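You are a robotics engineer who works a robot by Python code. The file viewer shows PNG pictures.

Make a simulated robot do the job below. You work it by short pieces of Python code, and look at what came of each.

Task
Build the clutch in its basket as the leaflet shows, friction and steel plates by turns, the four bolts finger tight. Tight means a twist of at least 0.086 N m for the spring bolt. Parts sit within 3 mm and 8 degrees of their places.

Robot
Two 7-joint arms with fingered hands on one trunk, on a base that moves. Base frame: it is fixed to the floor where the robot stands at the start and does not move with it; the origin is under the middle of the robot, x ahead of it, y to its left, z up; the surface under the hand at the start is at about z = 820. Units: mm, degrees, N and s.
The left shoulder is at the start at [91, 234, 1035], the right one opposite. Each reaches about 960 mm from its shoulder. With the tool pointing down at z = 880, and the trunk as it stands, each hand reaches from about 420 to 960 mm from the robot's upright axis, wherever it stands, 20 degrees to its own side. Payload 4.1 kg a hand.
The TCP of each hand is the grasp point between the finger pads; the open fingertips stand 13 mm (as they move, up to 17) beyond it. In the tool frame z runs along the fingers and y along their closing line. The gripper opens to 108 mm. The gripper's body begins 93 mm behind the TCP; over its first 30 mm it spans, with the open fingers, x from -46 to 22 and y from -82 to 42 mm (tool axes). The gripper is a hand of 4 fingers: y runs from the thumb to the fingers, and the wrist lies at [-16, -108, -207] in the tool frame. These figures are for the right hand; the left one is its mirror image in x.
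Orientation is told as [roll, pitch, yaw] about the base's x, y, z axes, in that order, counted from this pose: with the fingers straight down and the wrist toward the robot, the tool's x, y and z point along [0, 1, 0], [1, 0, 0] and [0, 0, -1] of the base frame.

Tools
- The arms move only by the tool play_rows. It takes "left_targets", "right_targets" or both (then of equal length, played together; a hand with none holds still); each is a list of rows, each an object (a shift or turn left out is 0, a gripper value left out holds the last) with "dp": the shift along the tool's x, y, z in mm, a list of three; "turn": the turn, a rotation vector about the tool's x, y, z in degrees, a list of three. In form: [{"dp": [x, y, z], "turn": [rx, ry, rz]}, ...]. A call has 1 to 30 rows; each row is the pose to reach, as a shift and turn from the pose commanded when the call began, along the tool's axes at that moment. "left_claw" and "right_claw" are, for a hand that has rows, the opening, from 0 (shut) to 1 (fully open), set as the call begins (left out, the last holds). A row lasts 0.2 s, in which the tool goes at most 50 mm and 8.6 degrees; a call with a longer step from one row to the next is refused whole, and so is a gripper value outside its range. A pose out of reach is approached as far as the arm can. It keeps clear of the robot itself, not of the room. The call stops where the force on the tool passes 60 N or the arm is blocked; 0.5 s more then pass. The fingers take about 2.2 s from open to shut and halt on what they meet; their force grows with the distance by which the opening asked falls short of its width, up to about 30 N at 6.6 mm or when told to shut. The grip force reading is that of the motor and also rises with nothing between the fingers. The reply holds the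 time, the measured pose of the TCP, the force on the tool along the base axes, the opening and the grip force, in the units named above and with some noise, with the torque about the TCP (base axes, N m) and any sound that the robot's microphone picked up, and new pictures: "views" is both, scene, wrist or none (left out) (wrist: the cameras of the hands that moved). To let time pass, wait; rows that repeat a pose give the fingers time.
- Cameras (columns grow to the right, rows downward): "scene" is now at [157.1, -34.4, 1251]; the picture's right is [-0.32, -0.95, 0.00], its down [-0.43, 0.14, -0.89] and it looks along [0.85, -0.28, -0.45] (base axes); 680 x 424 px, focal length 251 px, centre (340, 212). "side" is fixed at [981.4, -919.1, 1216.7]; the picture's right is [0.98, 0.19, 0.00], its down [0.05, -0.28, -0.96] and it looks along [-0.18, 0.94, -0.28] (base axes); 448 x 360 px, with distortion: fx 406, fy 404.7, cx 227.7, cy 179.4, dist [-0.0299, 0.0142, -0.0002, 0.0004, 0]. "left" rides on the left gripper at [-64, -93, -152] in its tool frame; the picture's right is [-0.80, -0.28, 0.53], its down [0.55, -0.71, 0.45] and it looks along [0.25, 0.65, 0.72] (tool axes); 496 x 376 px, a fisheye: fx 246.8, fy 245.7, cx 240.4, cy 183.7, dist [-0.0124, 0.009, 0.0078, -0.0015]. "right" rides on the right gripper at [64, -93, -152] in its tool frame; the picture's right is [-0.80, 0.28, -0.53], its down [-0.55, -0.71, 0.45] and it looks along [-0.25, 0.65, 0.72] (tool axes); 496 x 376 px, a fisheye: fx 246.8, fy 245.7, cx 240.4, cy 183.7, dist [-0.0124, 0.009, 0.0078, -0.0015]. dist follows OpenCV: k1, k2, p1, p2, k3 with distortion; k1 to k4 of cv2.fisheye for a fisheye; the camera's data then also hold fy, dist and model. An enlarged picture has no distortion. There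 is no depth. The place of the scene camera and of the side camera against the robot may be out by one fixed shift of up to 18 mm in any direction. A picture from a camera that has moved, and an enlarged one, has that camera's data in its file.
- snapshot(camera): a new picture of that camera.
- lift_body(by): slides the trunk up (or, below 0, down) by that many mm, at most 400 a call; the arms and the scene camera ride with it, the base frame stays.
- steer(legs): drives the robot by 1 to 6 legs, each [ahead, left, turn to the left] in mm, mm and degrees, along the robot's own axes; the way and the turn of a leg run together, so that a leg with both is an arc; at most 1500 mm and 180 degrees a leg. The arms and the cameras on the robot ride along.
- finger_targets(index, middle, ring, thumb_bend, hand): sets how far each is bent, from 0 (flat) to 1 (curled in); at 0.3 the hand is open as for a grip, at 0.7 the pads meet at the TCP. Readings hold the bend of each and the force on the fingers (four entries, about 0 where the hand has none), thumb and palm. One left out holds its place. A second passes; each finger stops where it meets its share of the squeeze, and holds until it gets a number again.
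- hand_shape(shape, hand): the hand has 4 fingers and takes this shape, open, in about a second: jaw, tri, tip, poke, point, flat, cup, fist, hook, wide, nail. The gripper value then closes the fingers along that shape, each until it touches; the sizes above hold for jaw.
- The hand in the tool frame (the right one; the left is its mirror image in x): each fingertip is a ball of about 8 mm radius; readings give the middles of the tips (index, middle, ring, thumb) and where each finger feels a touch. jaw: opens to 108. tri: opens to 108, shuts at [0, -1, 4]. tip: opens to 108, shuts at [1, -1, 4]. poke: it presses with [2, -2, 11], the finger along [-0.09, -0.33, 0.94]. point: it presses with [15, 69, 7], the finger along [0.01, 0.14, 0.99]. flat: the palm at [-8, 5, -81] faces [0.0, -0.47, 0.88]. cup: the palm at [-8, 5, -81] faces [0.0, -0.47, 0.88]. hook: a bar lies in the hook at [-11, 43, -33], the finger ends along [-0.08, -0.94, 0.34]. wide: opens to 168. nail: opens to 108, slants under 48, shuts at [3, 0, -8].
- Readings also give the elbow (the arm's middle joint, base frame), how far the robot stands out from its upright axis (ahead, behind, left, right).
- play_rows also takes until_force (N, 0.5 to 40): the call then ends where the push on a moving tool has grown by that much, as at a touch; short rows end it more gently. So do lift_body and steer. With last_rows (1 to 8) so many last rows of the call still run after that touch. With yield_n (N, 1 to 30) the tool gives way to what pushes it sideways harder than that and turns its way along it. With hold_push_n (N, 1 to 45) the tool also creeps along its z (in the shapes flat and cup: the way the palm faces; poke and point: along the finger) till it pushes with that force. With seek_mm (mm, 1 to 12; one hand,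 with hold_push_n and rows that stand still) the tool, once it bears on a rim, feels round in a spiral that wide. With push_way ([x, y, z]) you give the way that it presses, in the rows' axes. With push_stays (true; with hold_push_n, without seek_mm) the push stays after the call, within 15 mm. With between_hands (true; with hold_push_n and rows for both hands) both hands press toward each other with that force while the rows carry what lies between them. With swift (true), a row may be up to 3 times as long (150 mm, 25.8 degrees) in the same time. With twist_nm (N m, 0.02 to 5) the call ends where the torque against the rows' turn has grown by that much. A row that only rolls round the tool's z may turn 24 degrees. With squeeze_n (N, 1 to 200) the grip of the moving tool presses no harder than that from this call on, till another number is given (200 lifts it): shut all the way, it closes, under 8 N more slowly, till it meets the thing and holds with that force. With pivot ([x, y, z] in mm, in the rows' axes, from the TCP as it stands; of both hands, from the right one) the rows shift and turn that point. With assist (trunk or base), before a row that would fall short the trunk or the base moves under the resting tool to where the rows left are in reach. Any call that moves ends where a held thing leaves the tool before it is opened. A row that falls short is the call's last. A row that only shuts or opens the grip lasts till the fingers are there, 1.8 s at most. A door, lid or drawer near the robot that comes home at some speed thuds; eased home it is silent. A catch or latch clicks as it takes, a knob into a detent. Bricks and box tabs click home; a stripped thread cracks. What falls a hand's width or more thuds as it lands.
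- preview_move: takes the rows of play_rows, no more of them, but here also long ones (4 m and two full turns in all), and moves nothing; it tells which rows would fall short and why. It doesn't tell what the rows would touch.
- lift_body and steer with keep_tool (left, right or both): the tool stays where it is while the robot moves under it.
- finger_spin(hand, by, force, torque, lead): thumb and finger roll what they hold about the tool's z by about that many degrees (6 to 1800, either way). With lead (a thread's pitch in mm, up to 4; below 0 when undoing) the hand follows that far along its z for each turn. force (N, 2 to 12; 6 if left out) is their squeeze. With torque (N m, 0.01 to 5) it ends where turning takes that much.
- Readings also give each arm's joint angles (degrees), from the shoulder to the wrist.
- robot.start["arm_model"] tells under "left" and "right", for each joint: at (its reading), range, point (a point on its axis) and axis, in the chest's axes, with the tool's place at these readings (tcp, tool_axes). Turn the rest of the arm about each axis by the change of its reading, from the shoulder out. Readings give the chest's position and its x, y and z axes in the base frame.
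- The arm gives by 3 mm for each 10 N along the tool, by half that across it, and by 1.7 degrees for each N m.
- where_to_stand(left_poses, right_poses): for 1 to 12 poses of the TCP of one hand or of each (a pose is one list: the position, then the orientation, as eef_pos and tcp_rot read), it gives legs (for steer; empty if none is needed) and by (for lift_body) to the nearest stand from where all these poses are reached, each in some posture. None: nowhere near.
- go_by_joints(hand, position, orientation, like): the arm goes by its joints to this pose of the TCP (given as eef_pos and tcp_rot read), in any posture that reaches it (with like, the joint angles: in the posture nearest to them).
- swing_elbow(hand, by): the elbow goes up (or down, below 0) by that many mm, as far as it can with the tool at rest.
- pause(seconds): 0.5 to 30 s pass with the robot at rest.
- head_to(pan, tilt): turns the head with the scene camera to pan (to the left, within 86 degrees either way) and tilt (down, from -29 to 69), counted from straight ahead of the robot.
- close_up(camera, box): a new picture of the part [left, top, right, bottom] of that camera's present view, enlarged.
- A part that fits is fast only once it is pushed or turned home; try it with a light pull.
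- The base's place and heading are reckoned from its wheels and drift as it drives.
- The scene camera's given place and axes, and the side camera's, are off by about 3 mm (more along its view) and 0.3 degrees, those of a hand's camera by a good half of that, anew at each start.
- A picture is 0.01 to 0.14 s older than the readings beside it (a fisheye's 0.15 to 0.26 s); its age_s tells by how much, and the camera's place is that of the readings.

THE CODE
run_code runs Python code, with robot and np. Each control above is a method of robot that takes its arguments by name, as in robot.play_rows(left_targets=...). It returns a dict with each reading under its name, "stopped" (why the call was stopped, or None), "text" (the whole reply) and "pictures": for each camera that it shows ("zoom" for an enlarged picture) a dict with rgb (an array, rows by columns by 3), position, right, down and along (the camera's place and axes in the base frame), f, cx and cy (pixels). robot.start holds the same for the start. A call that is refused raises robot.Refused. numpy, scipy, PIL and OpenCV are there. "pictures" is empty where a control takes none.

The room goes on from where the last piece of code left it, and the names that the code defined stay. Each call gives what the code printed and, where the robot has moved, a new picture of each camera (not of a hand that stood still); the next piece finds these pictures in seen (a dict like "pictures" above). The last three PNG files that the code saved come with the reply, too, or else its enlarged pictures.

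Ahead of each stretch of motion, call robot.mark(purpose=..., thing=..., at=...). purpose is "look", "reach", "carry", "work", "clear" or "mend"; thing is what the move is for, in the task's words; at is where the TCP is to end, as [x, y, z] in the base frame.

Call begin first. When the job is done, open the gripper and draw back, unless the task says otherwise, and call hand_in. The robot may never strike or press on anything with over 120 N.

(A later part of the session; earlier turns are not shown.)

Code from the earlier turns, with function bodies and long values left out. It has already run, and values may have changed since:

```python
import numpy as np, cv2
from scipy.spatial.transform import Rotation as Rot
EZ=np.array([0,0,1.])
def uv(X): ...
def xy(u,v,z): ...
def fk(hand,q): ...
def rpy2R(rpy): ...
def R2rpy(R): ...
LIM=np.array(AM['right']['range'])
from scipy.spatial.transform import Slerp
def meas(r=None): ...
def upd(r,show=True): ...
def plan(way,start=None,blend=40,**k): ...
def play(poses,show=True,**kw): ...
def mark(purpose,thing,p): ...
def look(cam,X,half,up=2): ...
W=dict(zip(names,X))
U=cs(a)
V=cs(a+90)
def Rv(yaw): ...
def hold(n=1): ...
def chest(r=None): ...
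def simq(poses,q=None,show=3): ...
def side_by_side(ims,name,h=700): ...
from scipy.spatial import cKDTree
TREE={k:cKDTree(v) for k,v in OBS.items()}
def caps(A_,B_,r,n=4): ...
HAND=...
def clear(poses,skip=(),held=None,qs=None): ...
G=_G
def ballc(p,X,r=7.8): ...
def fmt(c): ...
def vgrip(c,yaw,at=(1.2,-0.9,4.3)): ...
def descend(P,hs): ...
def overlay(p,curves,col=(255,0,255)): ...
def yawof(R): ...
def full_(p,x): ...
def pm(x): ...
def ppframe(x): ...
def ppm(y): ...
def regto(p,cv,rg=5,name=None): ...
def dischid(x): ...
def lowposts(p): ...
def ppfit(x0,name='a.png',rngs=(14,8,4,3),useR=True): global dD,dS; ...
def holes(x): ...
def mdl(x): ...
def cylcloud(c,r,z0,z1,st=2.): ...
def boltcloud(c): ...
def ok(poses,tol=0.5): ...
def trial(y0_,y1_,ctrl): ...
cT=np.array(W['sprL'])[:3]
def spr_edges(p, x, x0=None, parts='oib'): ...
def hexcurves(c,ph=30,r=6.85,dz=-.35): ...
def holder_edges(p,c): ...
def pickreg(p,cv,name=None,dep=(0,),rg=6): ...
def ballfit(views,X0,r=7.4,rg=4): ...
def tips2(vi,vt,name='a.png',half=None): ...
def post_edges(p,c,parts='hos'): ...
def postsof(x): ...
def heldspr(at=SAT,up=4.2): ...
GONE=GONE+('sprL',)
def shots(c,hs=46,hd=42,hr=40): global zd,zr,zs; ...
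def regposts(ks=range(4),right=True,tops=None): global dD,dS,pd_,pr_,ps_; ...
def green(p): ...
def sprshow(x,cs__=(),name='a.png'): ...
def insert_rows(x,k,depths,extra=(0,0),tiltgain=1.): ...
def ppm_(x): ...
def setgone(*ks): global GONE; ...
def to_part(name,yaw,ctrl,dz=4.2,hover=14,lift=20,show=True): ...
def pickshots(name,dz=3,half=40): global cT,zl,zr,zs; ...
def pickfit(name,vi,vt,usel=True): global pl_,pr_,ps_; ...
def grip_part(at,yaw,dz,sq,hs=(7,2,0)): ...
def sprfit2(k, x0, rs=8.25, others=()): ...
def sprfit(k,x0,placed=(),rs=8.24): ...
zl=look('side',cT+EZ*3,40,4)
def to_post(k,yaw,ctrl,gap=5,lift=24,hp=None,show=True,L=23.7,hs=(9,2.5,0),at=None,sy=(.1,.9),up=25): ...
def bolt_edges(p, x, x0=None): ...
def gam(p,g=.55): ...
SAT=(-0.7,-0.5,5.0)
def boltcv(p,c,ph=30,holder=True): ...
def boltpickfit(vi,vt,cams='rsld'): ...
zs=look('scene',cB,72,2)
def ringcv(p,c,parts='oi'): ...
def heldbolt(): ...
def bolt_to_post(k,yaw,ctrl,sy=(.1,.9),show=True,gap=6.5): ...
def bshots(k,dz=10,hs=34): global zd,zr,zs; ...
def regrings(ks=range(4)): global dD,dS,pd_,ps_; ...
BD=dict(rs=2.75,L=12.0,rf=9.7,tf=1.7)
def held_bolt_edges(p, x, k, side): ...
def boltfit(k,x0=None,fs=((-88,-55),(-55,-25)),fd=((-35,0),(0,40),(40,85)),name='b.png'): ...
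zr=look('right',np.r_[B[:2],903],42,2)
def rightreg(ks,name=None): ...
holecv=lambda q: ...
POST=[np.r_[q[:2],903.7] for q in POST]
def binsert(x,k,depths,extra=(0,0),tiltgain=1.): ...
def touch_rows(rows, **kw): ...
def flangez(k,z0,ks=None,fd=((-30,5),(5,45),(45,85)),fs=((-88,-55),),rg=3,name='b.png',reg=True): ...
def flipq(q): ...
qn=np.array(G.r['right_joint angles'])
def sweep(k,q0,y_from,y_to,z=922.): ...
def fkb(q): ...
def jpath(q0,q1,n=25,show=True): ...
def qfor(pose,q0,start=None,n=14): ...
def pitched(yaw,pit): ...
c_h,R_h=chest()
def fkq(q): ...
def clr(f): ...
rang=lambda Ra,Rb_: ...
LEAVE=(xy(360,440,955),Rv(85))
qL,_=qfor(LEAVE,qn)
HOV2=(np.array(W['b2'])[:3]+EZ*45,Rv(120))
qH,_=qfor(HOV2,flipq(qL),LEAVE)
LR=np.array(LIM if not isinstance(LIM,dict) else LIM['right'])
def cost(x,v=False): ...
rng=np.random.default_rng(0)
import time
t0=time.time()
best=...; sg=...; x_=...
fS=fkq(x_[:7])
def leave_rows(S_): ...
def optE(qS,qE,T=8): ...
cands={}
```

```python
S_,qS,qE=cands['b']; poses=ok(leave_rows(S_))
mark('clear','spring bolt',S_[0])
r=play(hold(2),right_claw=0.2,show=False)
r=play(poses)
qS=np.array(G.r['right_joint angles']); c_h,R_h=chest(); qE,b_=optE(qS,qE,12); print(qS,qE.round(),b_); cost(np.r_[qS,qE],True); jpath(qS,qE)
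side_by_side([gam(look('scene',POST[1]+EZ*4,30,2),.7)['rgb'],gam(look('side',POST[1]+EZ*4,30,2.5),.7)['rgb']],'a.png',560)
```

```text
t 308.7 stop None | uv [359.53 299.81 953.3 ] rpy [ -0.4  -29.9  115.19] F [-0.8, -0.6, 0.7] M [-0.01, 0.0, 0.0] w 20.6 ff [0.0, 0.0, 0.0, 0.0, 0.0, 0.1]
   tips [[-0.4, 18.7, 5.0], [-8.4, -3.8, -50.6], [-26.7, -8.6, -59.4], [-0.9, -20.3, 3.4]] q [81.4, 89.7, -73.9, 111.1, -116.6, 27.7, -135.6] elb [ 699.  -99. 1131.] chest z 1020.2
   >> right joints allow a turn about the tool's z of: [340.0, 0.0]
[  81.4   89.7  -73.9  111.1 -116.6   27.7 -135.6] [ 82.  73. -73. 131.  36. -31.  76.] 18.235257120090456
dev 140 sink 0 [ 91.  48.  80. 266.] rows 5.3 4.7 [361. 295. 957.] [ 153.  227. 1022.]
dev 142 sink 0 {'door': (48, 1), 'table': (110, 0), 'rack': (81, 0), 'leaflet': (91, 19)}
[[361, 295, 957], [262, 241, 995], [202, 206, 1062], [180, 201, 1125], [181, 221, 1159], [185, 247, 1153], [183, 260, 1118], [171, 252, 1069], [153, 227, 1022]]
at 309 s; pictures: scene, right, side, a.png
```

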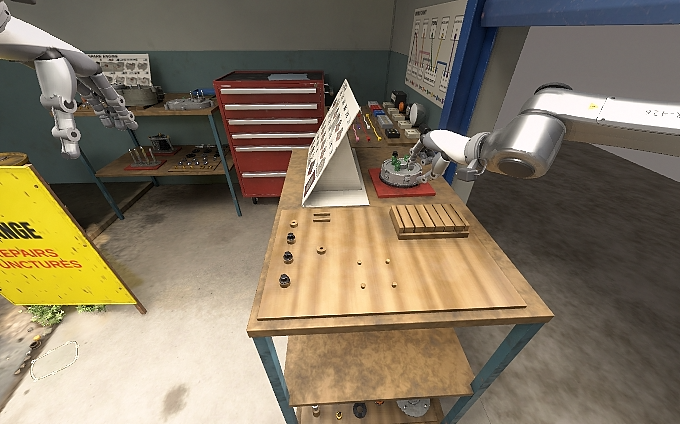

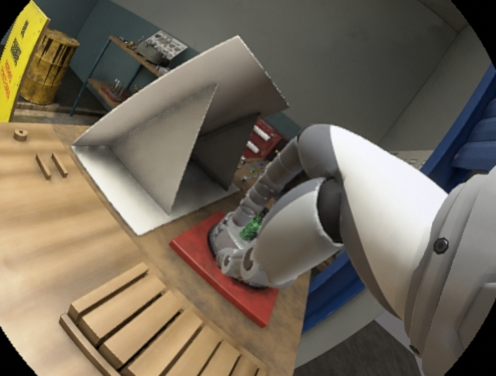

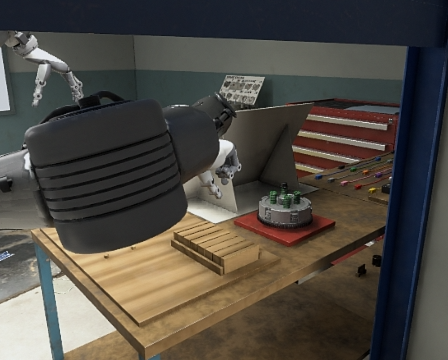

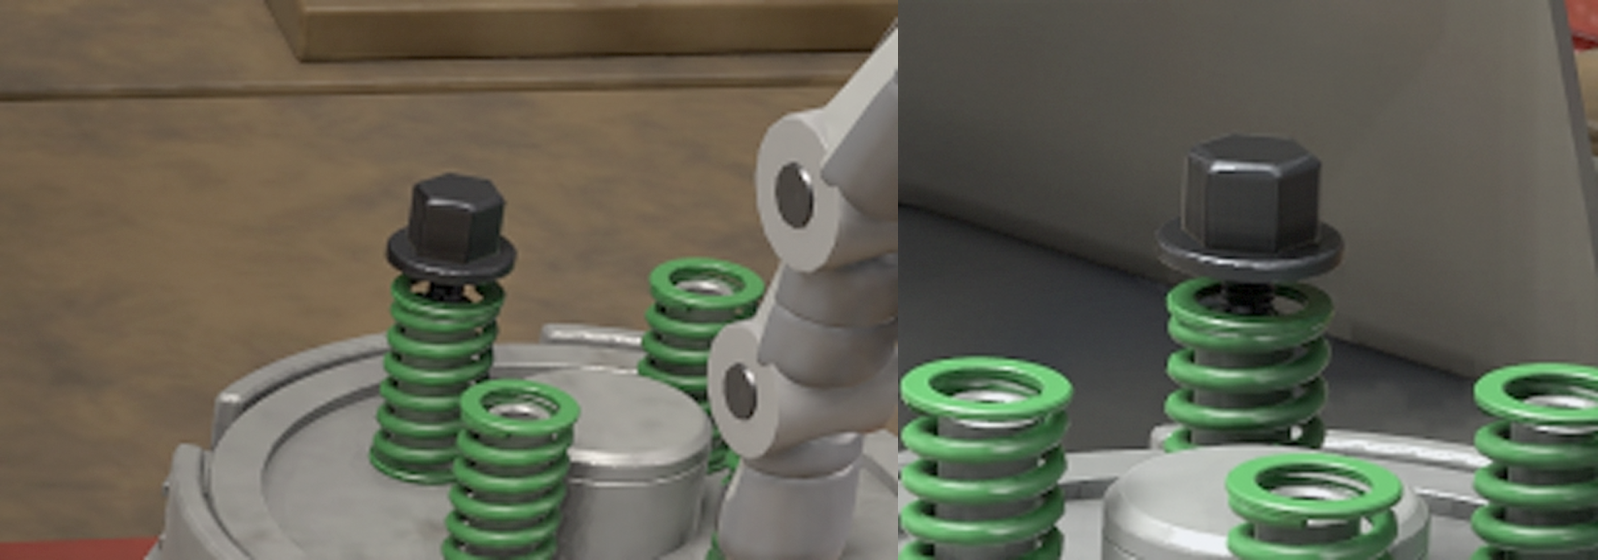

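```python
fE=fkq(qE); rpyE=R2rpy(fE[1]); print(uv(fE[0]).round(),np.round(rpyE,1),np.allclose(rpy2R(rpyE),fE[1],atol=1e-6))
mark('reach','spring bolt',np.array(W['b2'])[:3])
r=robot.go_by_joints(hand='right',position=[float(v) for v in fE[0]],orientation=[float(v) for v in rpyE],like=[float(v) for v in qE]); upd(r)
G.cmd=(fE[0],fE[1]); print(uv(meas()[0])-uv(fE[0]),rang(meas()[1],fE[1]))
print([l for l in r['text'].split('\n') if not l.startswith(('left','right_'))])
```

```text
[ 153.  227. 1022.] [  8.3 -33.2  96.1] False
t 312.6 stop None | uv [ 151.09  227.17 1021.8 ] rpy [  8.5  -33.3  133.19] F [-0.1, -0.1, 0.4] M [0.01, 0.04, 0.0] w 20.4 ff [0.0, 0.0, 0.0, 0.0, 0.0, 0.0]
   tips [[-0.4, 18.7, 5.0], [-8.4, -3.8, -50.6], [-26.7, -8.6, -59.4], [-0.9, -20.3, 3.4]] q [79.9, 73.1, -70.1, 131.8, 36.7, -33.1, 74.7] elb [ 645.   -9. 1093.] chest z 1020.9
[-2.08  0.19  0.19] 0.30817115838760206
['t: 312.6', 'trunk travel left (down, up): [-526.0, 414.0]', 'robot x, y, heading: [232.0, -535.9, 57.8]', 'stands out: [662.0, 289.0, 615.0, 602.0]', 'chest position: [237.5, -530.6, 1020.9]', 'chest axes: [[0.5302, 0.8478, -0.0039], [-0.8478, 0.5302, -0.0002], [0.0019, 0.0034, 1.0]]', 'head pan, tilt: [-8.1, 36.0]']
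at 313 s; pictures: scene, right, side
```

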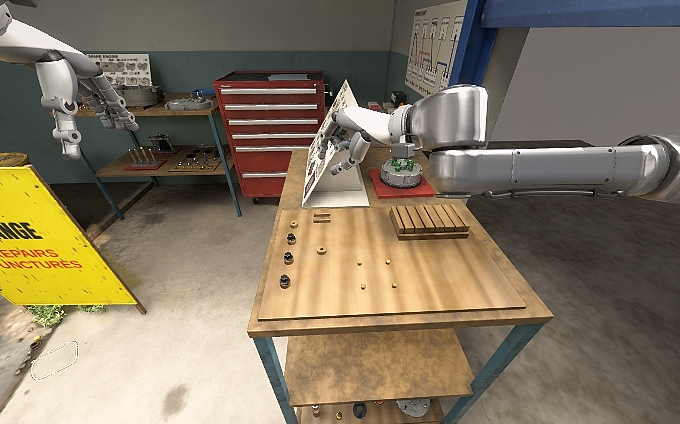

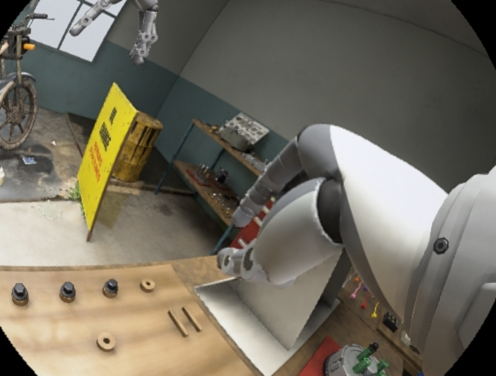

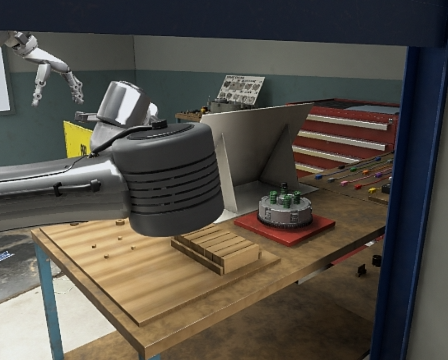

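```python
G.cmd=(fE[0],rpy2R(rpyE)); qn=np.array(G.r['right_joint angles']); c_h,R_h=chest()
am=robot.start['arm_model']['right']
print(am if not isinstance(am,dict) else {k:(v if not isinstance(v,list) or len(str(v))<200 else '...') for k,v in am.items()})
f_=fkq(qn); print(np.array([uv(p) for p in f_[2]]).round(), uv(f_[0]).round())
S=np.vstack([np.c_[f_[0]+HAND[:,:3]@f_[1].T,HAND[:,3]][HAND[:,2]<-140],caps(f_[2][3],f_[2][5],50,5),[list(f_[2][3])+[68]],[list(f_[2][5])+[62]]])
z1=look('scene',f_[2][5],200,2); z2=look('side',f_[2][5],200,2)
side_by_side([overlay(p,[ballc(p,s[:3],s[3]) for s in S]+[ballc(p,q,4) for q in f_[2][3:]]) for p in (z1,z2)],'a.png',640)
```

```text
{'at': [82.08, 73.63, -33.86, 93.52, -100.64, 99.76, -144.84], 'range': [[-66.0, 170.0], [-23.0, 147.0], [-147.0, 147.0], [2.0, 144.0], [-164.0, 164.0], [-115.0, 115.0], [-172.0, 172.0]], 'point': [[66.0, -165.5, 0.6], [87.5, -233.6, 18.6], [150.3, -327.6, 38.8], [314.9, -530.7, 105.9], [390.0, -495.4, 178.6], [480.7, -314.7, 295.8], [514.1, -314.7, 252.1]], 'axis': [[-0.0012, -0.9553, 0.2956], [-0.1341, -0.2928, -0.9467], [0.5469, -0.8186, 0.1757], [-0.6115, -0.2472, 0.7516], [0.5371, 0.5678, 0.6237], [-0.4581, 0.8173, -0.3495], [0.607, 0.0003, -0.7947]], 'slides': [False, False, False, False, False, False, False], 'tcp': [590.3, -298.4, 89.6], 'tool_axes': [[-0.0005, 1.0, 0.0], [1.0, 0.0005, 0.0065], [0.0065, 0.0, -1.0]]}
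[[ 302. -300. 1021.]
 [ 368. -272. 1038.]
 [ 457. -201. 1056.]
 [ 643.  -10. 1097.]
 [ 544.   38. 1094.]
 [ 324.  106. 1134.]
 [ 284.  139. 1116.]] [ 152.  222. 1024.]
at 313 s; pictures: a.png
```

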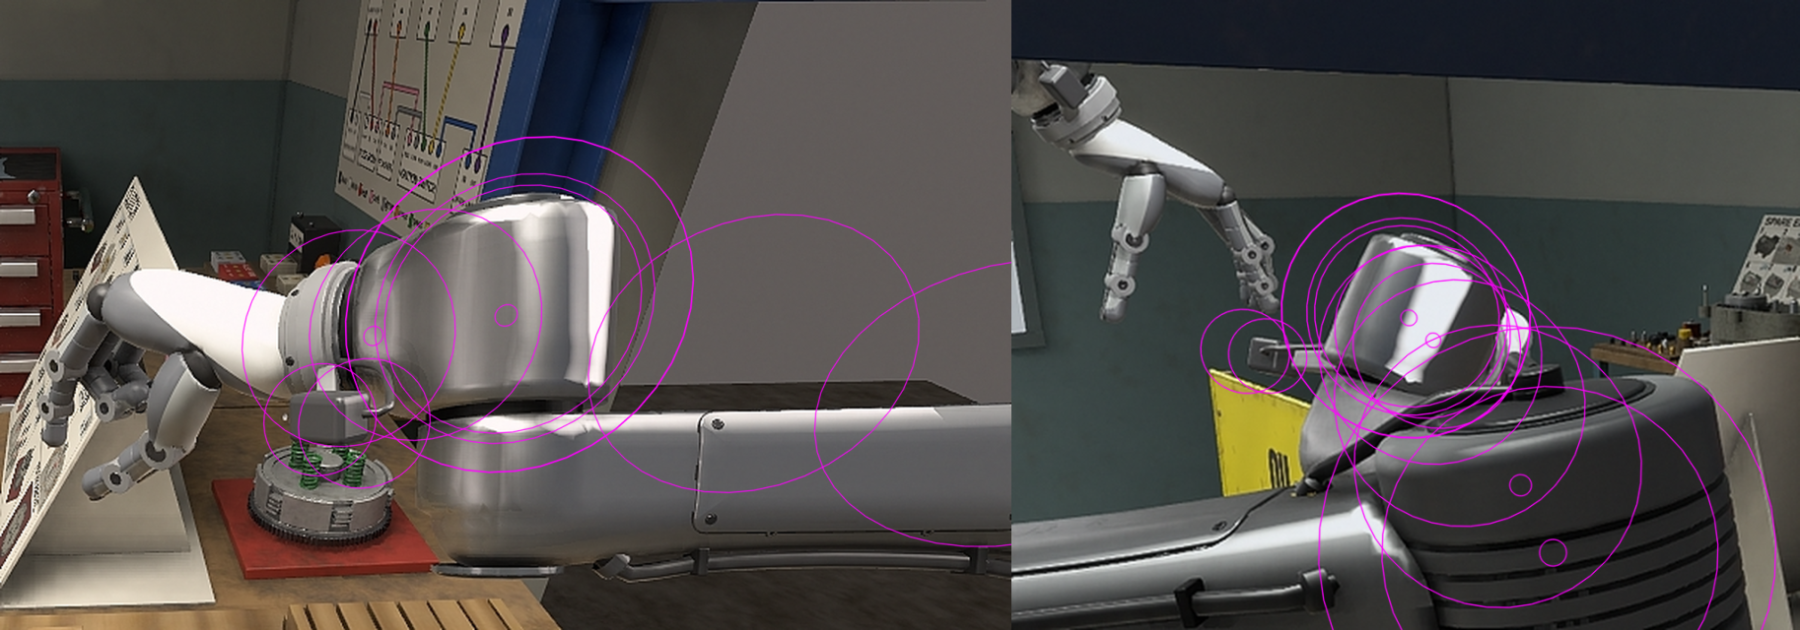

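```python
def armspheres(q):
    pts=np.array(am['point'],float); axs=np.array(am['axis'],float); axs/=np.linalg.norm(axs,axis=1)[:,None]
    for i in range(7):
        Q=Rot.from_rotvec(axs[i]*np.radians(q[i]-am['at'][i])).as_matrix(); pts[i+1:]=(pts[i+1:]-pts[i])@Q.T+pts[i]; axs[i+1:]=axs[i+1:]@Q.T
    c_,R_c=chest(); pts=pts@R_c.T+c_; axs=axs@R_c.T; Fe=pts[5]-65.2*axs[5]
    return np.vstack([caps(pts[1],pts[3],55,7),[list(pts[3])+[68]],caps(pts[4],Fe,48,6),[list(Fe-22*axs[5])+[46]],[list(pts[5])+[60]]])
def clear(poses,skip=(),held=None,qs=None):
    out={}
    for i,(p,R) in enumerate(poses):
        sets=[('hand',np.c_[p+HAND[:,:3]@R.T,HAND[:,3]])]
        if qs is not None: sets.append(('arm',armspheres(qs[i])))
        if held is not None: sets.append(('held',np.c_[p+held@R.T,np.full(len(held),1.5)]))
        for nm,Sx_ in sets:
            for k,t in TREE.items():
                if k in skip: continue
                d=(t.query(Sx_[:,:3])[0]-Sx_[:,3]).min()
                if d<out.get((nm,k),(1e9,))[0]: out[(nm,k)]=(round(d,1),i)
    return {k:v for k,v in out.items() if v[0]<35}
side_by_side([overlay(p,[ballc(p,s[:3],s[3]) for s in armspheres(qn)[8:]]) for p in (z1,z2)],'a.png',560)
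TREE['post1']=cKDTree(np.vstack([cylcloud(POST[1],8.3,878,906),boltcloud(np.r_[POST[1][:2],921.6])]))
def approach(name,yaw,dz=3.3,hover=13):
    PG_=vgrip(np.array(W[name])[:3]-EZ*dz,yaw,SAT)
    return plan([(PG_[0]+EZ*62+U*8,PG_[1]),(PG_[0]+EZ*(hover+11),PG_[1])],blend=30,v=44,w=8.4,acc=12,v0=10,v1=14)+descend(PG_,(hover+3,hover)),PG_
SAT=(-0.3,-0.7,5.3)
poses,PG=approach('b2',120); o=simq(poses,show=0); print(len(poses),o[-1][0].round(),max(o_[3] for o_ in o),fmt(clear(poses,skip=GONE,qs=[o_[0] for o_ in o]))); qb=o[-1][0]
for k in range(4):
    path_=[(PG[0]*(1-f)+np.r_[POST[k][:2],940]*f+EZ*40*np.sin(np.pi*f),Rv(120-25*f)) for f in np.linspace(0,1,12)]; q95=simq(path_,q=qb,show=0)[-1][0]
    print('post',k,q95.round())
    for ys in (range(95,151,10),range(85,10,-10)):
        ps__=[(np.r_[POST[k][:2],920.],Rv(y)) for y in ys]; o=simq(ps__,q=q95,show=0)
        print('   ',[(y,'X' if o_[3]>.3 else {a_+'/'+b_[:4]:int(v[0]) for (a_,b_),v in clear([p_],skip=[s for s in TREE if s not in ('leaflet','door')],qs=[o_[0]]).items()}) for y,p_,o_ in zip(ys,ps__,o)])
```

```text
10 [ 95.  45. -87. 121.  57. -66.  82.] 2.2217420742426137e-05 {'ha/table': (25.3, 9), 'ha/b2': (2.8, 9)}
post 0 [ 93.  55. -86.  65.  85. -57.  34.]
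    [(95, {}), (105, {}), (115, {}), (125, {}), (135, {}), (145, 'X')]
    [(85, {}), (75, {}), (65, {}), (55, {'hand/leaf': 29, 'arm/leaf': 30}), (45, {'hand/leaf': 22, 'arm/leaf': 13}), (35, {'hand/leaf': 19, 'arm/leaf': -2}), (25, {'hand/leaf': 20, 'arm/leaf': -17}), (15, 'X')]
post 1 [ 94.  52. -86.  66.  83. -58.  39.]
    [(95, {}), (105, {}), (115, {}), (125, {}), (135, {}), (145, 'X')]
    [(85, {'hand/leaf': 32}), (75, {'hand/leaf': 15, 'arm/leaf': 28}), (65, {'hand/leaf': 1, 'arm/leaf': 12}), (55, {'hand/leaf': -7, 'arm/leaf': -4}), (45, {'hand/leaf': -12, 'arm/leaf': -21}), (35, {'hand/leaf': -13, 'arm/leaf': -35}), (25, {'hand/leaf': -13, 'arm/leaf': -44}), (15, 'X')]
post 2 [ 94.  59. -86.  80.  79. -58.  47.]
    [(95, {}), (105, {}), (115, {}), (125, {}), (135, {}), (145, {})]
    [(85, {'hand/leaf': 34}), (75, {'hand/leaf': 17}), (65, {'hand/leaf': 3}), (55, {'hand/leaf': -6, 'arm/leaf': 22}), (45, {'hand/leaf': -12, 'arm/leaf': 2}), (35, {'hand/leaf': -13, 'arm/leaf': -18}), (25, {'hand/leaf': -13, 'arm/leaf': -36}), (15, {'hand/leaf': -9, 'arm/leaf': -42})]
post 3 [ 93.  62. -86.  79.  81. -57.  42.]
    [(95, {}), (105, {}), (115, {}), (125, {}), (135, {}), (145, {})]
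    [(85, {}), (75, {}), (65, {}), (55, {'hand/leaf': 31}), (45, {'hand/leaf': 24, 'arm/leaf': 33}), (35, {'hand/leaf': 21, 'arm/leaf': 12}), (25, {'hand/leaf': 22, 'arm/leaf': -7}), (15, {'hand/leaf': 25, 'arm/leaf': -21})]
at 313 s; pictures: a.png
```

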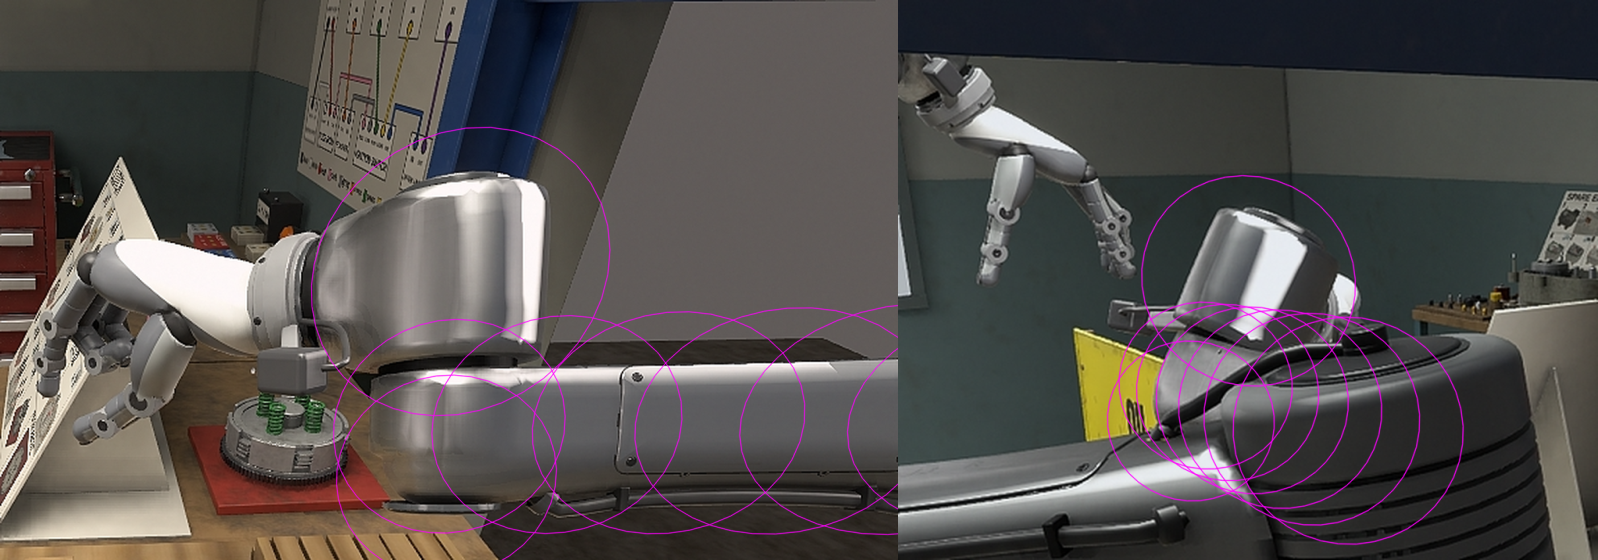

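```python
r=play(ok(poses))
r=robot.pause(seconds=0.5); upd(r)
pickshots('b2',3,34); zd=look('side',cT+EZ*3,34,4)
Xi,Xt,m_=boltpickfit([('r',50,200),('s',50,170),('l',-20,130),('d',60,175)],[('r',190,280),('s',100,170),('l',100,250),('d',-20,50)])
```

```text
t 315.5 stop None | uv [ 62.77 207.97 866.9 ] rpy [  0.    -0.2  119.99] F [-0.2, -0.3, -0.8] M [0.01, 0.0, 0.02] w 20.4 ff [0.0, 0.0, 0.1, 0.0, 0.0, 0.0]
   tips [[-0.4, 18.7, 5.0], [-8.4, -3.8, -50.6], [-26.7, -8.6, -59.4], [-0.9, -20.3, 3.4]] q [94.5, 45.1, -86.6, 121.9, 56.6, -66.1, 82.6] elb [ 472.   90. 1114.] chest z 1022.0
   >> right joints allow a turn about the tool's z of: [110.0, -220.0]
t 316.0 stop None | uv [ 62.77 207.97 866.9 ] rpy [  0.    -0.2  119.99] F [-0.4, -0.7, -0.6] M [0.03, -0.02, 0.0] w 20.4 ff [0.0, 0.1, 0.0, 0.1, 0.0, 0.0]
   tips [[-0.4, 18.7, 5.0], [-8.4, -3.8, -50.6], [-26.7, -8.6, -59.4], [-0.9, -20.3, 3.4]] q [94.5, 45.1, -86.6, 121.9, 56.6, -66.1, 82.6] elb [ 472.   90. 1114.] chest z 1022.0
   >> right_mean force: [-0.09, -0.23, -0.42]
gsearch [ 0.78 -1.25  1.    0.  ] next [ 0.73 -1.   -0.25 -3.  ]
reg [-0.96 -1.15 -1.15] in cam axes [-1.62  0.96 -0.19]
gsearch [0.65 0.25 0.   0.  ] next [ 0.4  -0.75  0.5   0.  ]
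reg [-0.03 -0.18 -0.05] in cam axes [ 0.09  0.13 -0.1 ]
gsearch [ 0.87 -0.25 -0.25  0.  ] next [ 0.65  0.75 -0.75  0.  ]
reg [-0.    0.18  0.45] in cam axes [-0.36 -0.25 -0.21]
gsearch [0.72 0.   0.5  0.  ] next [ 0.42 -1.25  0.5   0.  ]
reg [-0.11 -0.2  -0.55] in cam axes [-0.14  0.57 -0.01]
ball miss [np.float64(0.26), np.float64(0.15), np.float64(0.19), np.float64(0.07)] tool [-0.38 16.03  4.79]
ball miss [np.float64(0.31), np.float64(1.06), np.float64(0.46), np.float64(0.91)] tool [ -1.13 -20.83   4.84]
middle in commanded tool axes [-0.75 -2.4   4.82]
at 316 s; pictures: scene, right, side, b.png, a.png
```

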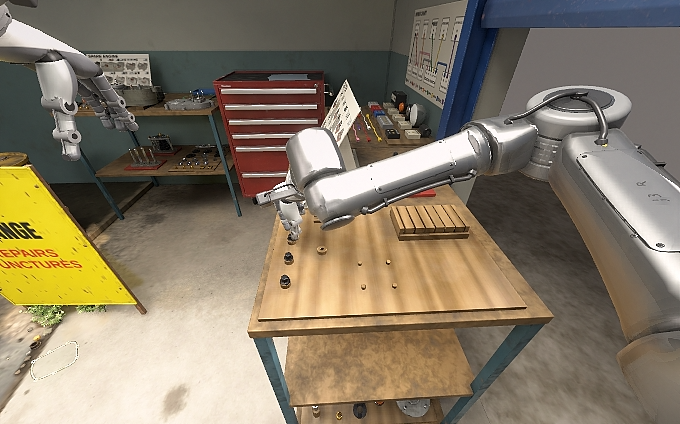

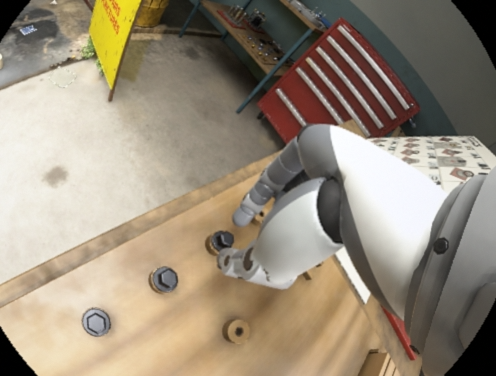

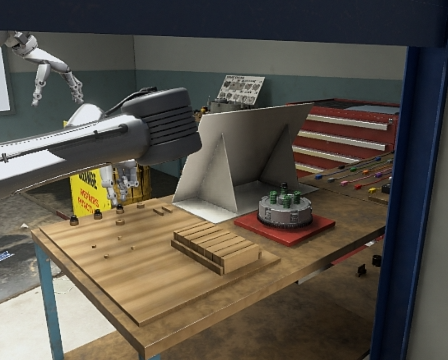

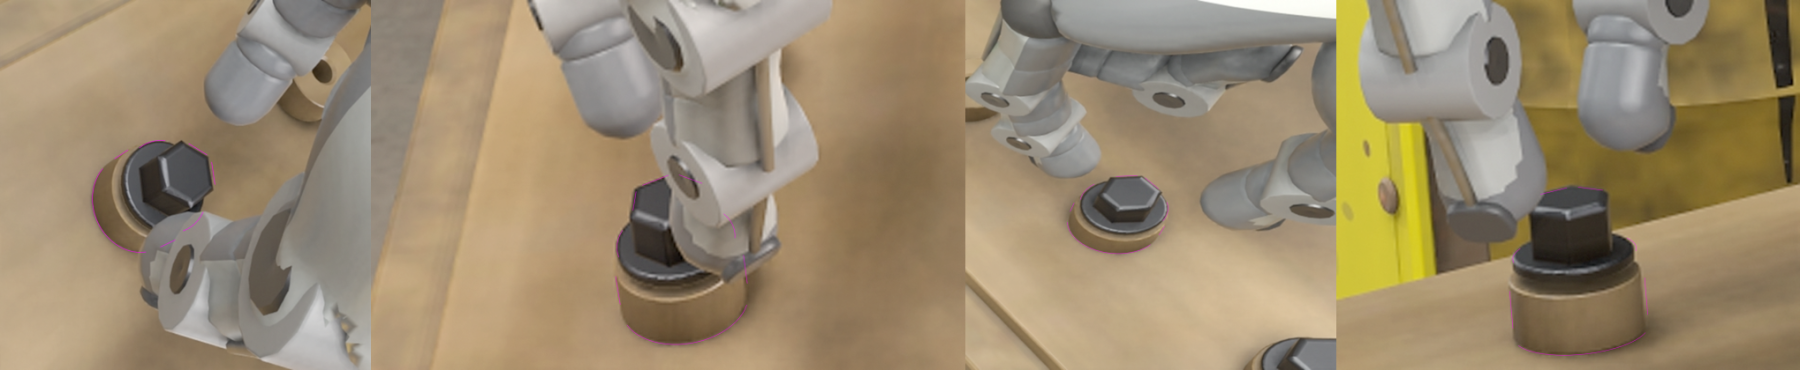

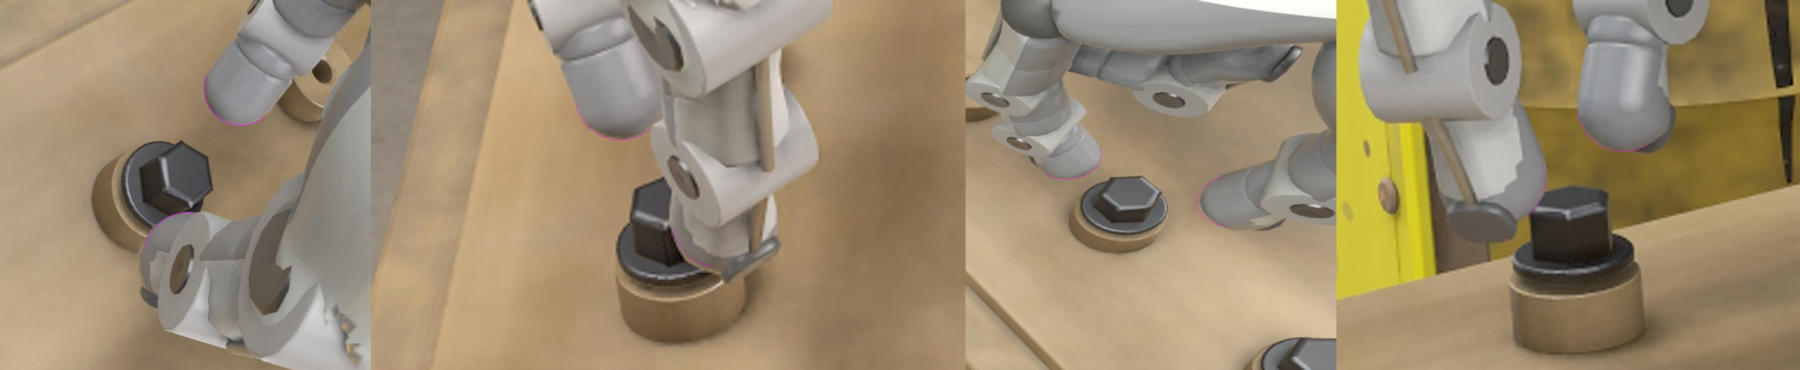

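```python
r=grip_part((-0.4,-2.6,4.8),120,3.3,10)
pickshots('b2',-4,26); zd=look('side',cT-EZ*4,26,4)
side_by_side([z_['rgb'] for z_ in (zs,zr,zl,zd)],'a.png',420)
setgone('b2'); BOFF=0*U; BAT=(-0.4,-2.0,4.8)
poses,hov=bolt_to_post(3,98,[xy(240,220,910),xy(380,340,945)],gap=7)
```

```text
t 318.9 stop None | uv [ 60.9  208.94 854.6 ] rpy [  0.    -0.2  119.99] F [0.6, 1.2, 0.1] M [0.04, -0.01, 0.02] w 6.1 ff [10.7, 0.0, 0.0, 0.0, 9.5, 0.0]
   tips [[1.4, 10.2, 4.3], [-9.3, -3.2, -61.4], [-27.0, -6.9, -68.6], [-0.4, -12.9, 3.1]] q [93.1, 44.4, -87.2, 121.4, 54.7, -65.8, 82.9] elb [ 469.   94. 1108.] chest z 1022.0
   >> right_mean force: [0.05, 0.67, 0.11] | right_touch: [[0.5, 5.6, 4.7], -, -, [0.4, -6.9, 2.6]] | right joints allow a turn about the tool's z of: [110.0, -220.0]
16 {'ha/basket': (20.9, 14.5), 'ha/post0': (24.3, 14.5), 'ha/post1': (31.8, 14.5), 'ha/post2': (31.8, 14.5), 'ha/post3': (17.8, 14.5), 'ha/boss': (29.5, 14.5), 'ar/door': (13.3, 8.5), 'he/table': (33.2, 1.0), 'he/basket': (8.3, 14.5), 'he/post0': (26.3, 14.5), 'he/post2': (26.8, 14.5), 'he/post3': (5.3, 14.5), 'he/boss': (18.9, 14.5)} end q [ 92.  62. -86.  78.  83. -56.  38.] max err 0.0 elb z 1150.0
[[62, 209, 875], [82, 212, 888], [116, 220, 896], [157, 233, 904], [196, 250, 912], [234, 270, 919], [271, 293, 926], [304, 320, 934], [335, 350, 941], [363, 383, 949], [385, 417, 955], [398, 444, 958], [404, 462, 954], [404, 462, 944], [404, 462, 938], [404, 462, 935]]
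at 319 s; pictures: scene, right, side, a.png
```

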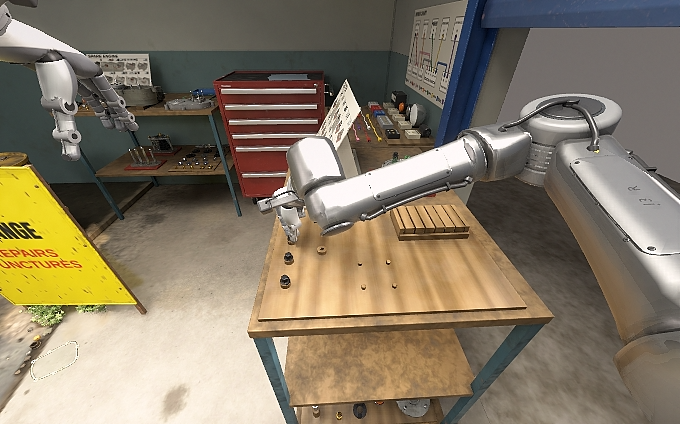

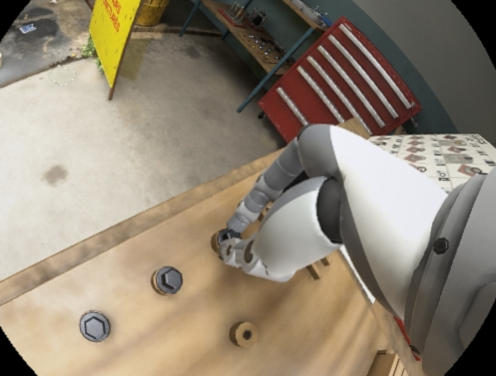

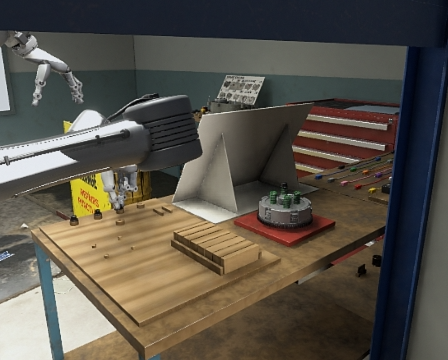

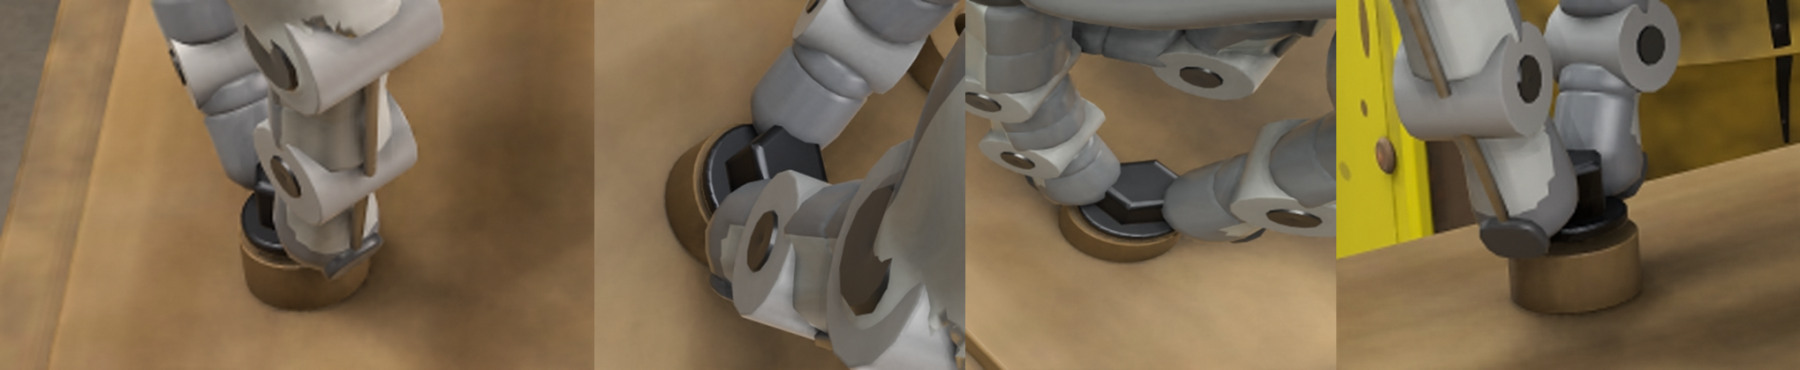

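```python
for ctrl,sy in (([xy(220,240,900),xy(340,330,925)],(.5,1)),([xy(230,250,895),xy(350,340,915)],(.55,1)),([xy(250,240,890),xy(330,360,915)],(.55,1))):
    poses,hov=bolt_to_post(3,100,ctrl,gap=7,sy=sy,show=False)
    print([np.round(o_[1]).astype(int).tolist() for o_ in simq(poses,show=0)][4::2])
```

```text
16 {'ha/basket': (20.9, 14.5), 'ha/post0': (24.4, 14.5), 'ha/post1': (31.4, 14.5), 'ha/post2': (31.5, 14.5), 'ha/post3': (17.8, 14.5), 'ha/boss': (29.5, 14.5), 'ar/door': (16.1, 9.5), 'he/table': (32.5, 1.0), 'he/basket': (8.3, 14.5), 'he/post0': (26.3, 14.5), 'he/post2': (26.8, 14.5), 'he/post3': (5.3, 14.5), 'he/boss': (18.9, 14.5)} end q [ 93.  62. -86.  78.  85. -55.  35.] max err 0.0 elb z 1147.0
[[516, 71, 1133], [573, 38, 1139], [605, 13, 1144], [610, 7, 1147], [592, 22, 1146], [570, 40, 1140], [572, 41, 1133]]
16 {'ha/basket': (20.9, 14.5), 'ha/post0': (24.4, 14.5), 'ha/post1': (31.4, 14.5), 'ha/post2': (31.5, 14.5), 'ha/post3': (17.8, 14.5), 'ha/boss': (29.5, 14.5), 'ar/door': (17.7, 9.0), 'he/table': (31.6, 1.0), 'he/basket': (8.3, 14.5), 'he/post0': (26.3, 14.5), 'he/post2': (26.8, 14.5), 'he/post3': (5.3, 14.5), 'he/boss': (18.9, 14.5)} end q [ 93.  62. -86.  78.  85. -54.  35.] max err 0.0 elb z 1146.0
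[[516, 72, 1132], [573, 39, 1137], [605, 14, 1141], [611, 8, 1144], [593, 22, 1146], [569, 40, 1141], [572, 41, 1134]]
16 {'ha/basket': (20.9, 14.5), 'ha/post0': (24.4, 14.5), 'ha/post1': (31.4, 14.5), 'ha/post2': (31.5, 14.5), 'ha/post3': (17.8, 14.5), 'ha/boss': (29.5, 14.5), 'ar/door': (18.8, 9.5), 'he/table': (30.9, 1.0), 'he/basket': (8.3, 14.5), 'he/post0': (26.3, 14.5), 'he/post2': (26.8, 14.5), 'he/post3': (5.3, 14.5), 'he/boss': (18.9, 14.5)} end q [ 93.  62. -87.  78.  85. -54.  35.] max err 0.0 elb z 1145.0
[[517, 71, 1131], [573, 39, 1136], [603, 15, 1140], [607, 11, 1144], [589, 25, 1145], [569, 40, 1141], [572, 41, 1134]]
at 319 s; pictures: none, as the robot has not moved
```

```python
o=simq(poses,show=0); q3_=o[-1][0]
cyc=[(np.r_[POST[3][:2],922.],Rv(100+30*np.sin(t))) for t in np.linspace(0,2*np.pi*10,161)]
o=simq(cyc,q=q3_,show=0); print([np.round(o_[1]).astype(int).tolist() for o_ in o[::32]], max(o_[1][2] for o_ in o).round(), o[-1][0].round())
print(fmt(clear(cyc[-17:],skip=[s for s in TREE if s not in ('leaflet','door')],qs=[o_[0] for o_ in o[-17:]])))
qn=np.array(G.r['right_joint angles'])
for dq in (0,10,18):
    q_=qn.copy(); q_[2]+=dq; q_[0]-=dq*.8; o1=simq([G.cmd]*2,q=q_,show=0)[-1]; o=simq(poses,q=o1[0],show=0)
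    print(dq,o1[0].round(),np.round(o1[1]),max(o_[1][2] for o_ in o).round(),o[-1][0].round(),fmt(clear(poses,skip=[s for s in TREE if s not in ('leaflet','door')],qs=[o_[0] for o_ in o])))
    for k,y in ((1,73),(0,65),(2,78),(3,70)):
        oo=simq([(np.r_[POST[k][:2],920.],Rv(y_)) for y_ in np.linspace(100,y,5)],q=o[-1][0],show=0)[-1]; print('    post',k,fmt(clear([(np.r_[POST[k][:2],920.],Rv(y))],skip=[s for s in TREE if s not in ('leaflet','door')],qs=[oo[0]])),end='')
    print()
```

```text
[[575, 40, 1128], [568, 38, 1152], [555, 36, 1178], [538, 35, 1202], [523, 35, 1218], [515, 35, 1225]] 1258.0 [ 115.   56. -129.   78.  110.  -32.   32.]
{'ar/door': (11.1, 1)}
0 [ 93.  44. -87. 121.  55. -65.  82.] [ 468.   94. 1106.] 1145.0 [ 93.  62. -87.  78.  85. -54.  35.] {'ar/door': (18.8, 11)}
    post 1 {'ha/leaflet': (12.5, 0), 'ar/leaflet': (26.6, 0)}    post 0 {}    post 2 {'ha/leaflet': (21.8, 0)}    post 3 {}
10 [ 88.  43. -81. 121.  54. -70.  79.] [ 471.   97. 1075.] 1122.0 [ 88.  61. -78.  78.  81. -59.  35.] {}
    post 1 {'ha/leaflet': (12.5, 0), 'ar/leaflet': (24.2, 0)}    post 0 {}    post 2 {'ha/leaflet': (21.8, 0)}    post 3 {}
18 [ 84.  42. -76. 121.  53. -74.  77.] [ 472.   98. 1051.] 1105.0 [ 84.  61. -72.  77.  78. -62.  34.] {}
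    post 1 {'ha/leaflet': (12.5, 0), 'ar/leaflet': (22.1, 0)}    post 0 {}    post 2 {'ha/leaflet': (21.8, 0)}    post 3 {}
at 319 s; pictures: none, as the robot has not moved
```

```python
mark('carry','spring bolt',hov[0]-EZ*9)
r=robot.swing_elbow(hand='right',by=-50); upd(r)
poses,hov=bolt_to_post(3,100,[xy(240,225,905),xy(370,340,935)],gap=7,sy=(.2,.95),show=False)
r=play(ok(poses))
r=robot.pause(seconds=0.5); upd(r)
bshots(3)
```

```text
t 319.9 stop None | uv [ 60.9  208.94 854.8 ] rpy [  0.    -0.2  119.99] F [0.6, 0.8, 0.4] M [-0.01, 0.01, -0.01] w 6.1 ff [10.7, 0.0, 0.0, 0.0, 9.6, 0.0]
   tips [[0.4, 9.7, 4.8], [-9.1, -2.2, -62.7], [-27.2, -4.5, -70.9], [-0.4, -12.9, 3.1]] q [86.7, 43.0, -78.5, 121.3, 54.2, -72.6, 78.4] elb [ 473.  100. 1067.] chest z 1016.6
   >> right_touch: [[0.8, 4.8, 5.1], -, -, [0.2, -6.8, 3.6]]
16 {'ha/basket': (20.9, 14.5), 'ha/post0': (24.4, 14.5), 'ha/post1': (31.4, 14.5), 'ha/post2': (31.5, 14.5), 'ha/post3': (17.8, 14.5), 'ha/boss': (29.5, 14.5), 'he/table': (32.6, 1.0), 'he/basket': (8.3, 14.5), 'he/post0': (26.3, 14.5), 'he/post2': (26.8, 14.5), 'he/post3': (5.3, 14.5), 'he/boss': (18.9, 14.5)} end q [ 86.  61. -74.  77.  79. -61.  34.] max err 0.0 elb z 1111.0
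t 324.7 stop None | uv [404.85 462.02 936.  ] rpy [ -0.1    0.2  100.09] F [-0.2, 1.4, -0.3] M [-0.01, -0.02, 0.01] w 6.0 ff [9.8, 0.0, 0.0, 0.0, 9.5, 0.1]
   tips [[1.7, 9.9, 5.4], [-9.2, -1.7, -64.0], [-27.2, -4.5, -70.9], [0.1, -12.2, 3.1]] q [85.3, 61.3, -72.0, 78.4, 77.9, -62.3, 34.4] elb [ 581.   41. 1095.] chest z 1018.1
   >> right_touch: [[1.9, 6.6, 4.3], -, -, [1.8, -6.1, 2.7]] | right joints allow a turn about the tool's z of: [100.0, -50.0]
t 325.2 stop None | uv [404.75 462.32 935.8 ] rpy [ -0.1    0.2  100.09] F [0.5, 0.2, -0.4] M [-0.03, -0.03, 0.01] w 6.6 ff [9.8, 0.0, 0.1, 0.1, 9.5, 0.0]
   tips [[1.7, 9.9, 5.4], [-9.2, -1.7, -64.0], [-27.2, -4.5, -70.9], [0.1, -12.2, 3.1]] q [85.3, 61.3, -72.0, 78.3, 77.9, -62.3, 34.3] elb [ 581.   41. 1095.] chest z 1018.1
   >> right_mean force: [0.32, -0.02, -0.16] | right_touch: [[2.3, 6.3, 4.7], -, -, [1.1, -6.0, 3.1]]
at 325 s; pictures: scene, right, side, a.png
```

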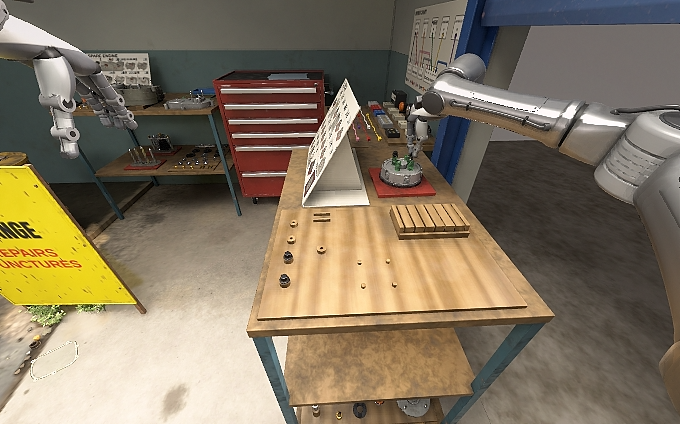

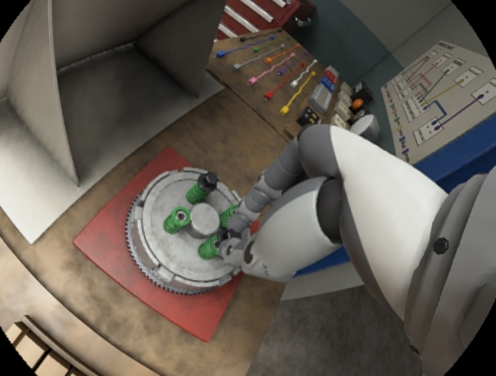

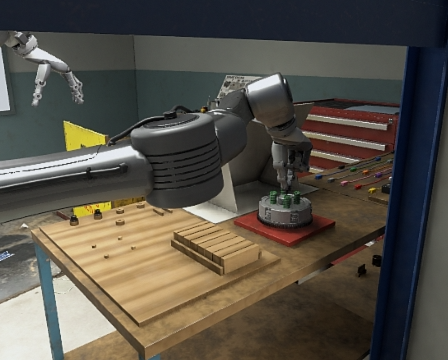

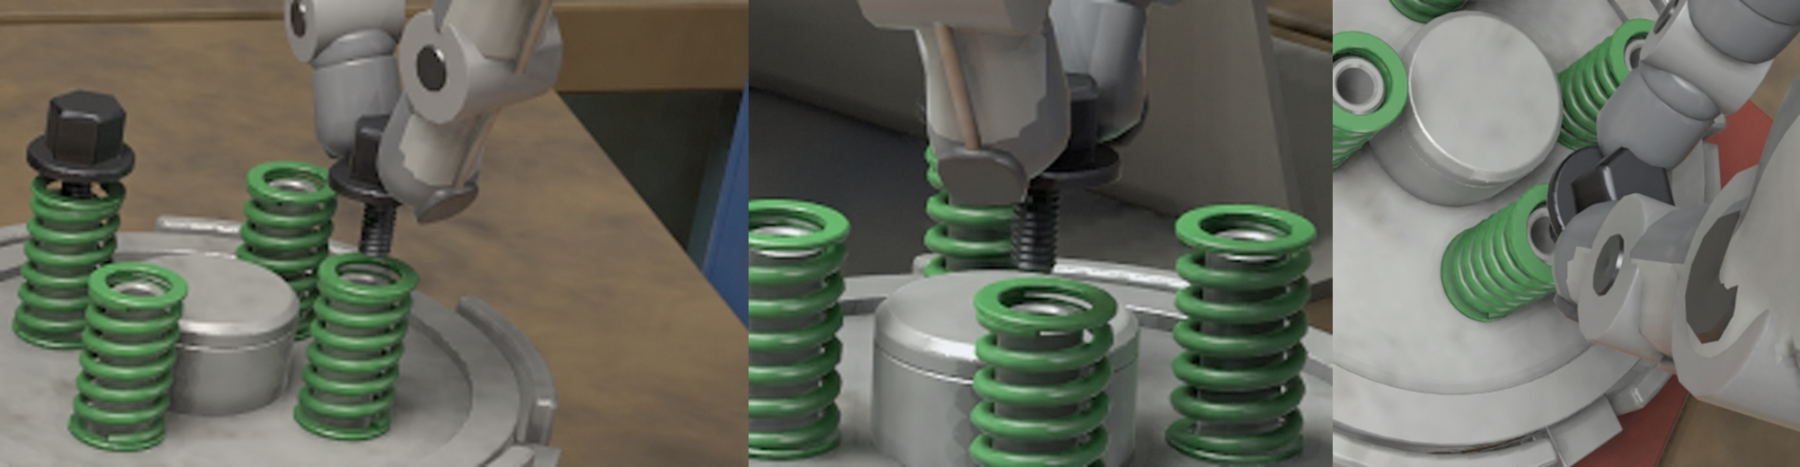

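```python
BD['rs']=2.65
c1_,c2_=regrings((0,2,3))
xb=boltfit(3,np.r_[uv(POST[3]+EZ*6.5),0,0],fs=((-88,-55),(-55,-20),(-20,5)),fd=((-2,40),(40,85)))
```

```text
dS [ 0.41 -0.23 -0.51] dD [-0.15 -0.29  0.1 ]
gsearch [ 0.87 -1.25  1.45  0.  ] next [ 0.83 -0.8   0.4   0.  ]
gsearch [0.72 0.85 1.9  0.  ] next [0.68 0.85 0.1  0.  ]
fit [405.03 457.93 912.68  -0.44  -0.2 ] med 0.87 n 89
bolt tip from the post: U 0.30 V -1.73, gap 9.0, tilt -0.44 -0.20
at 325 s; pictures: b.png
```

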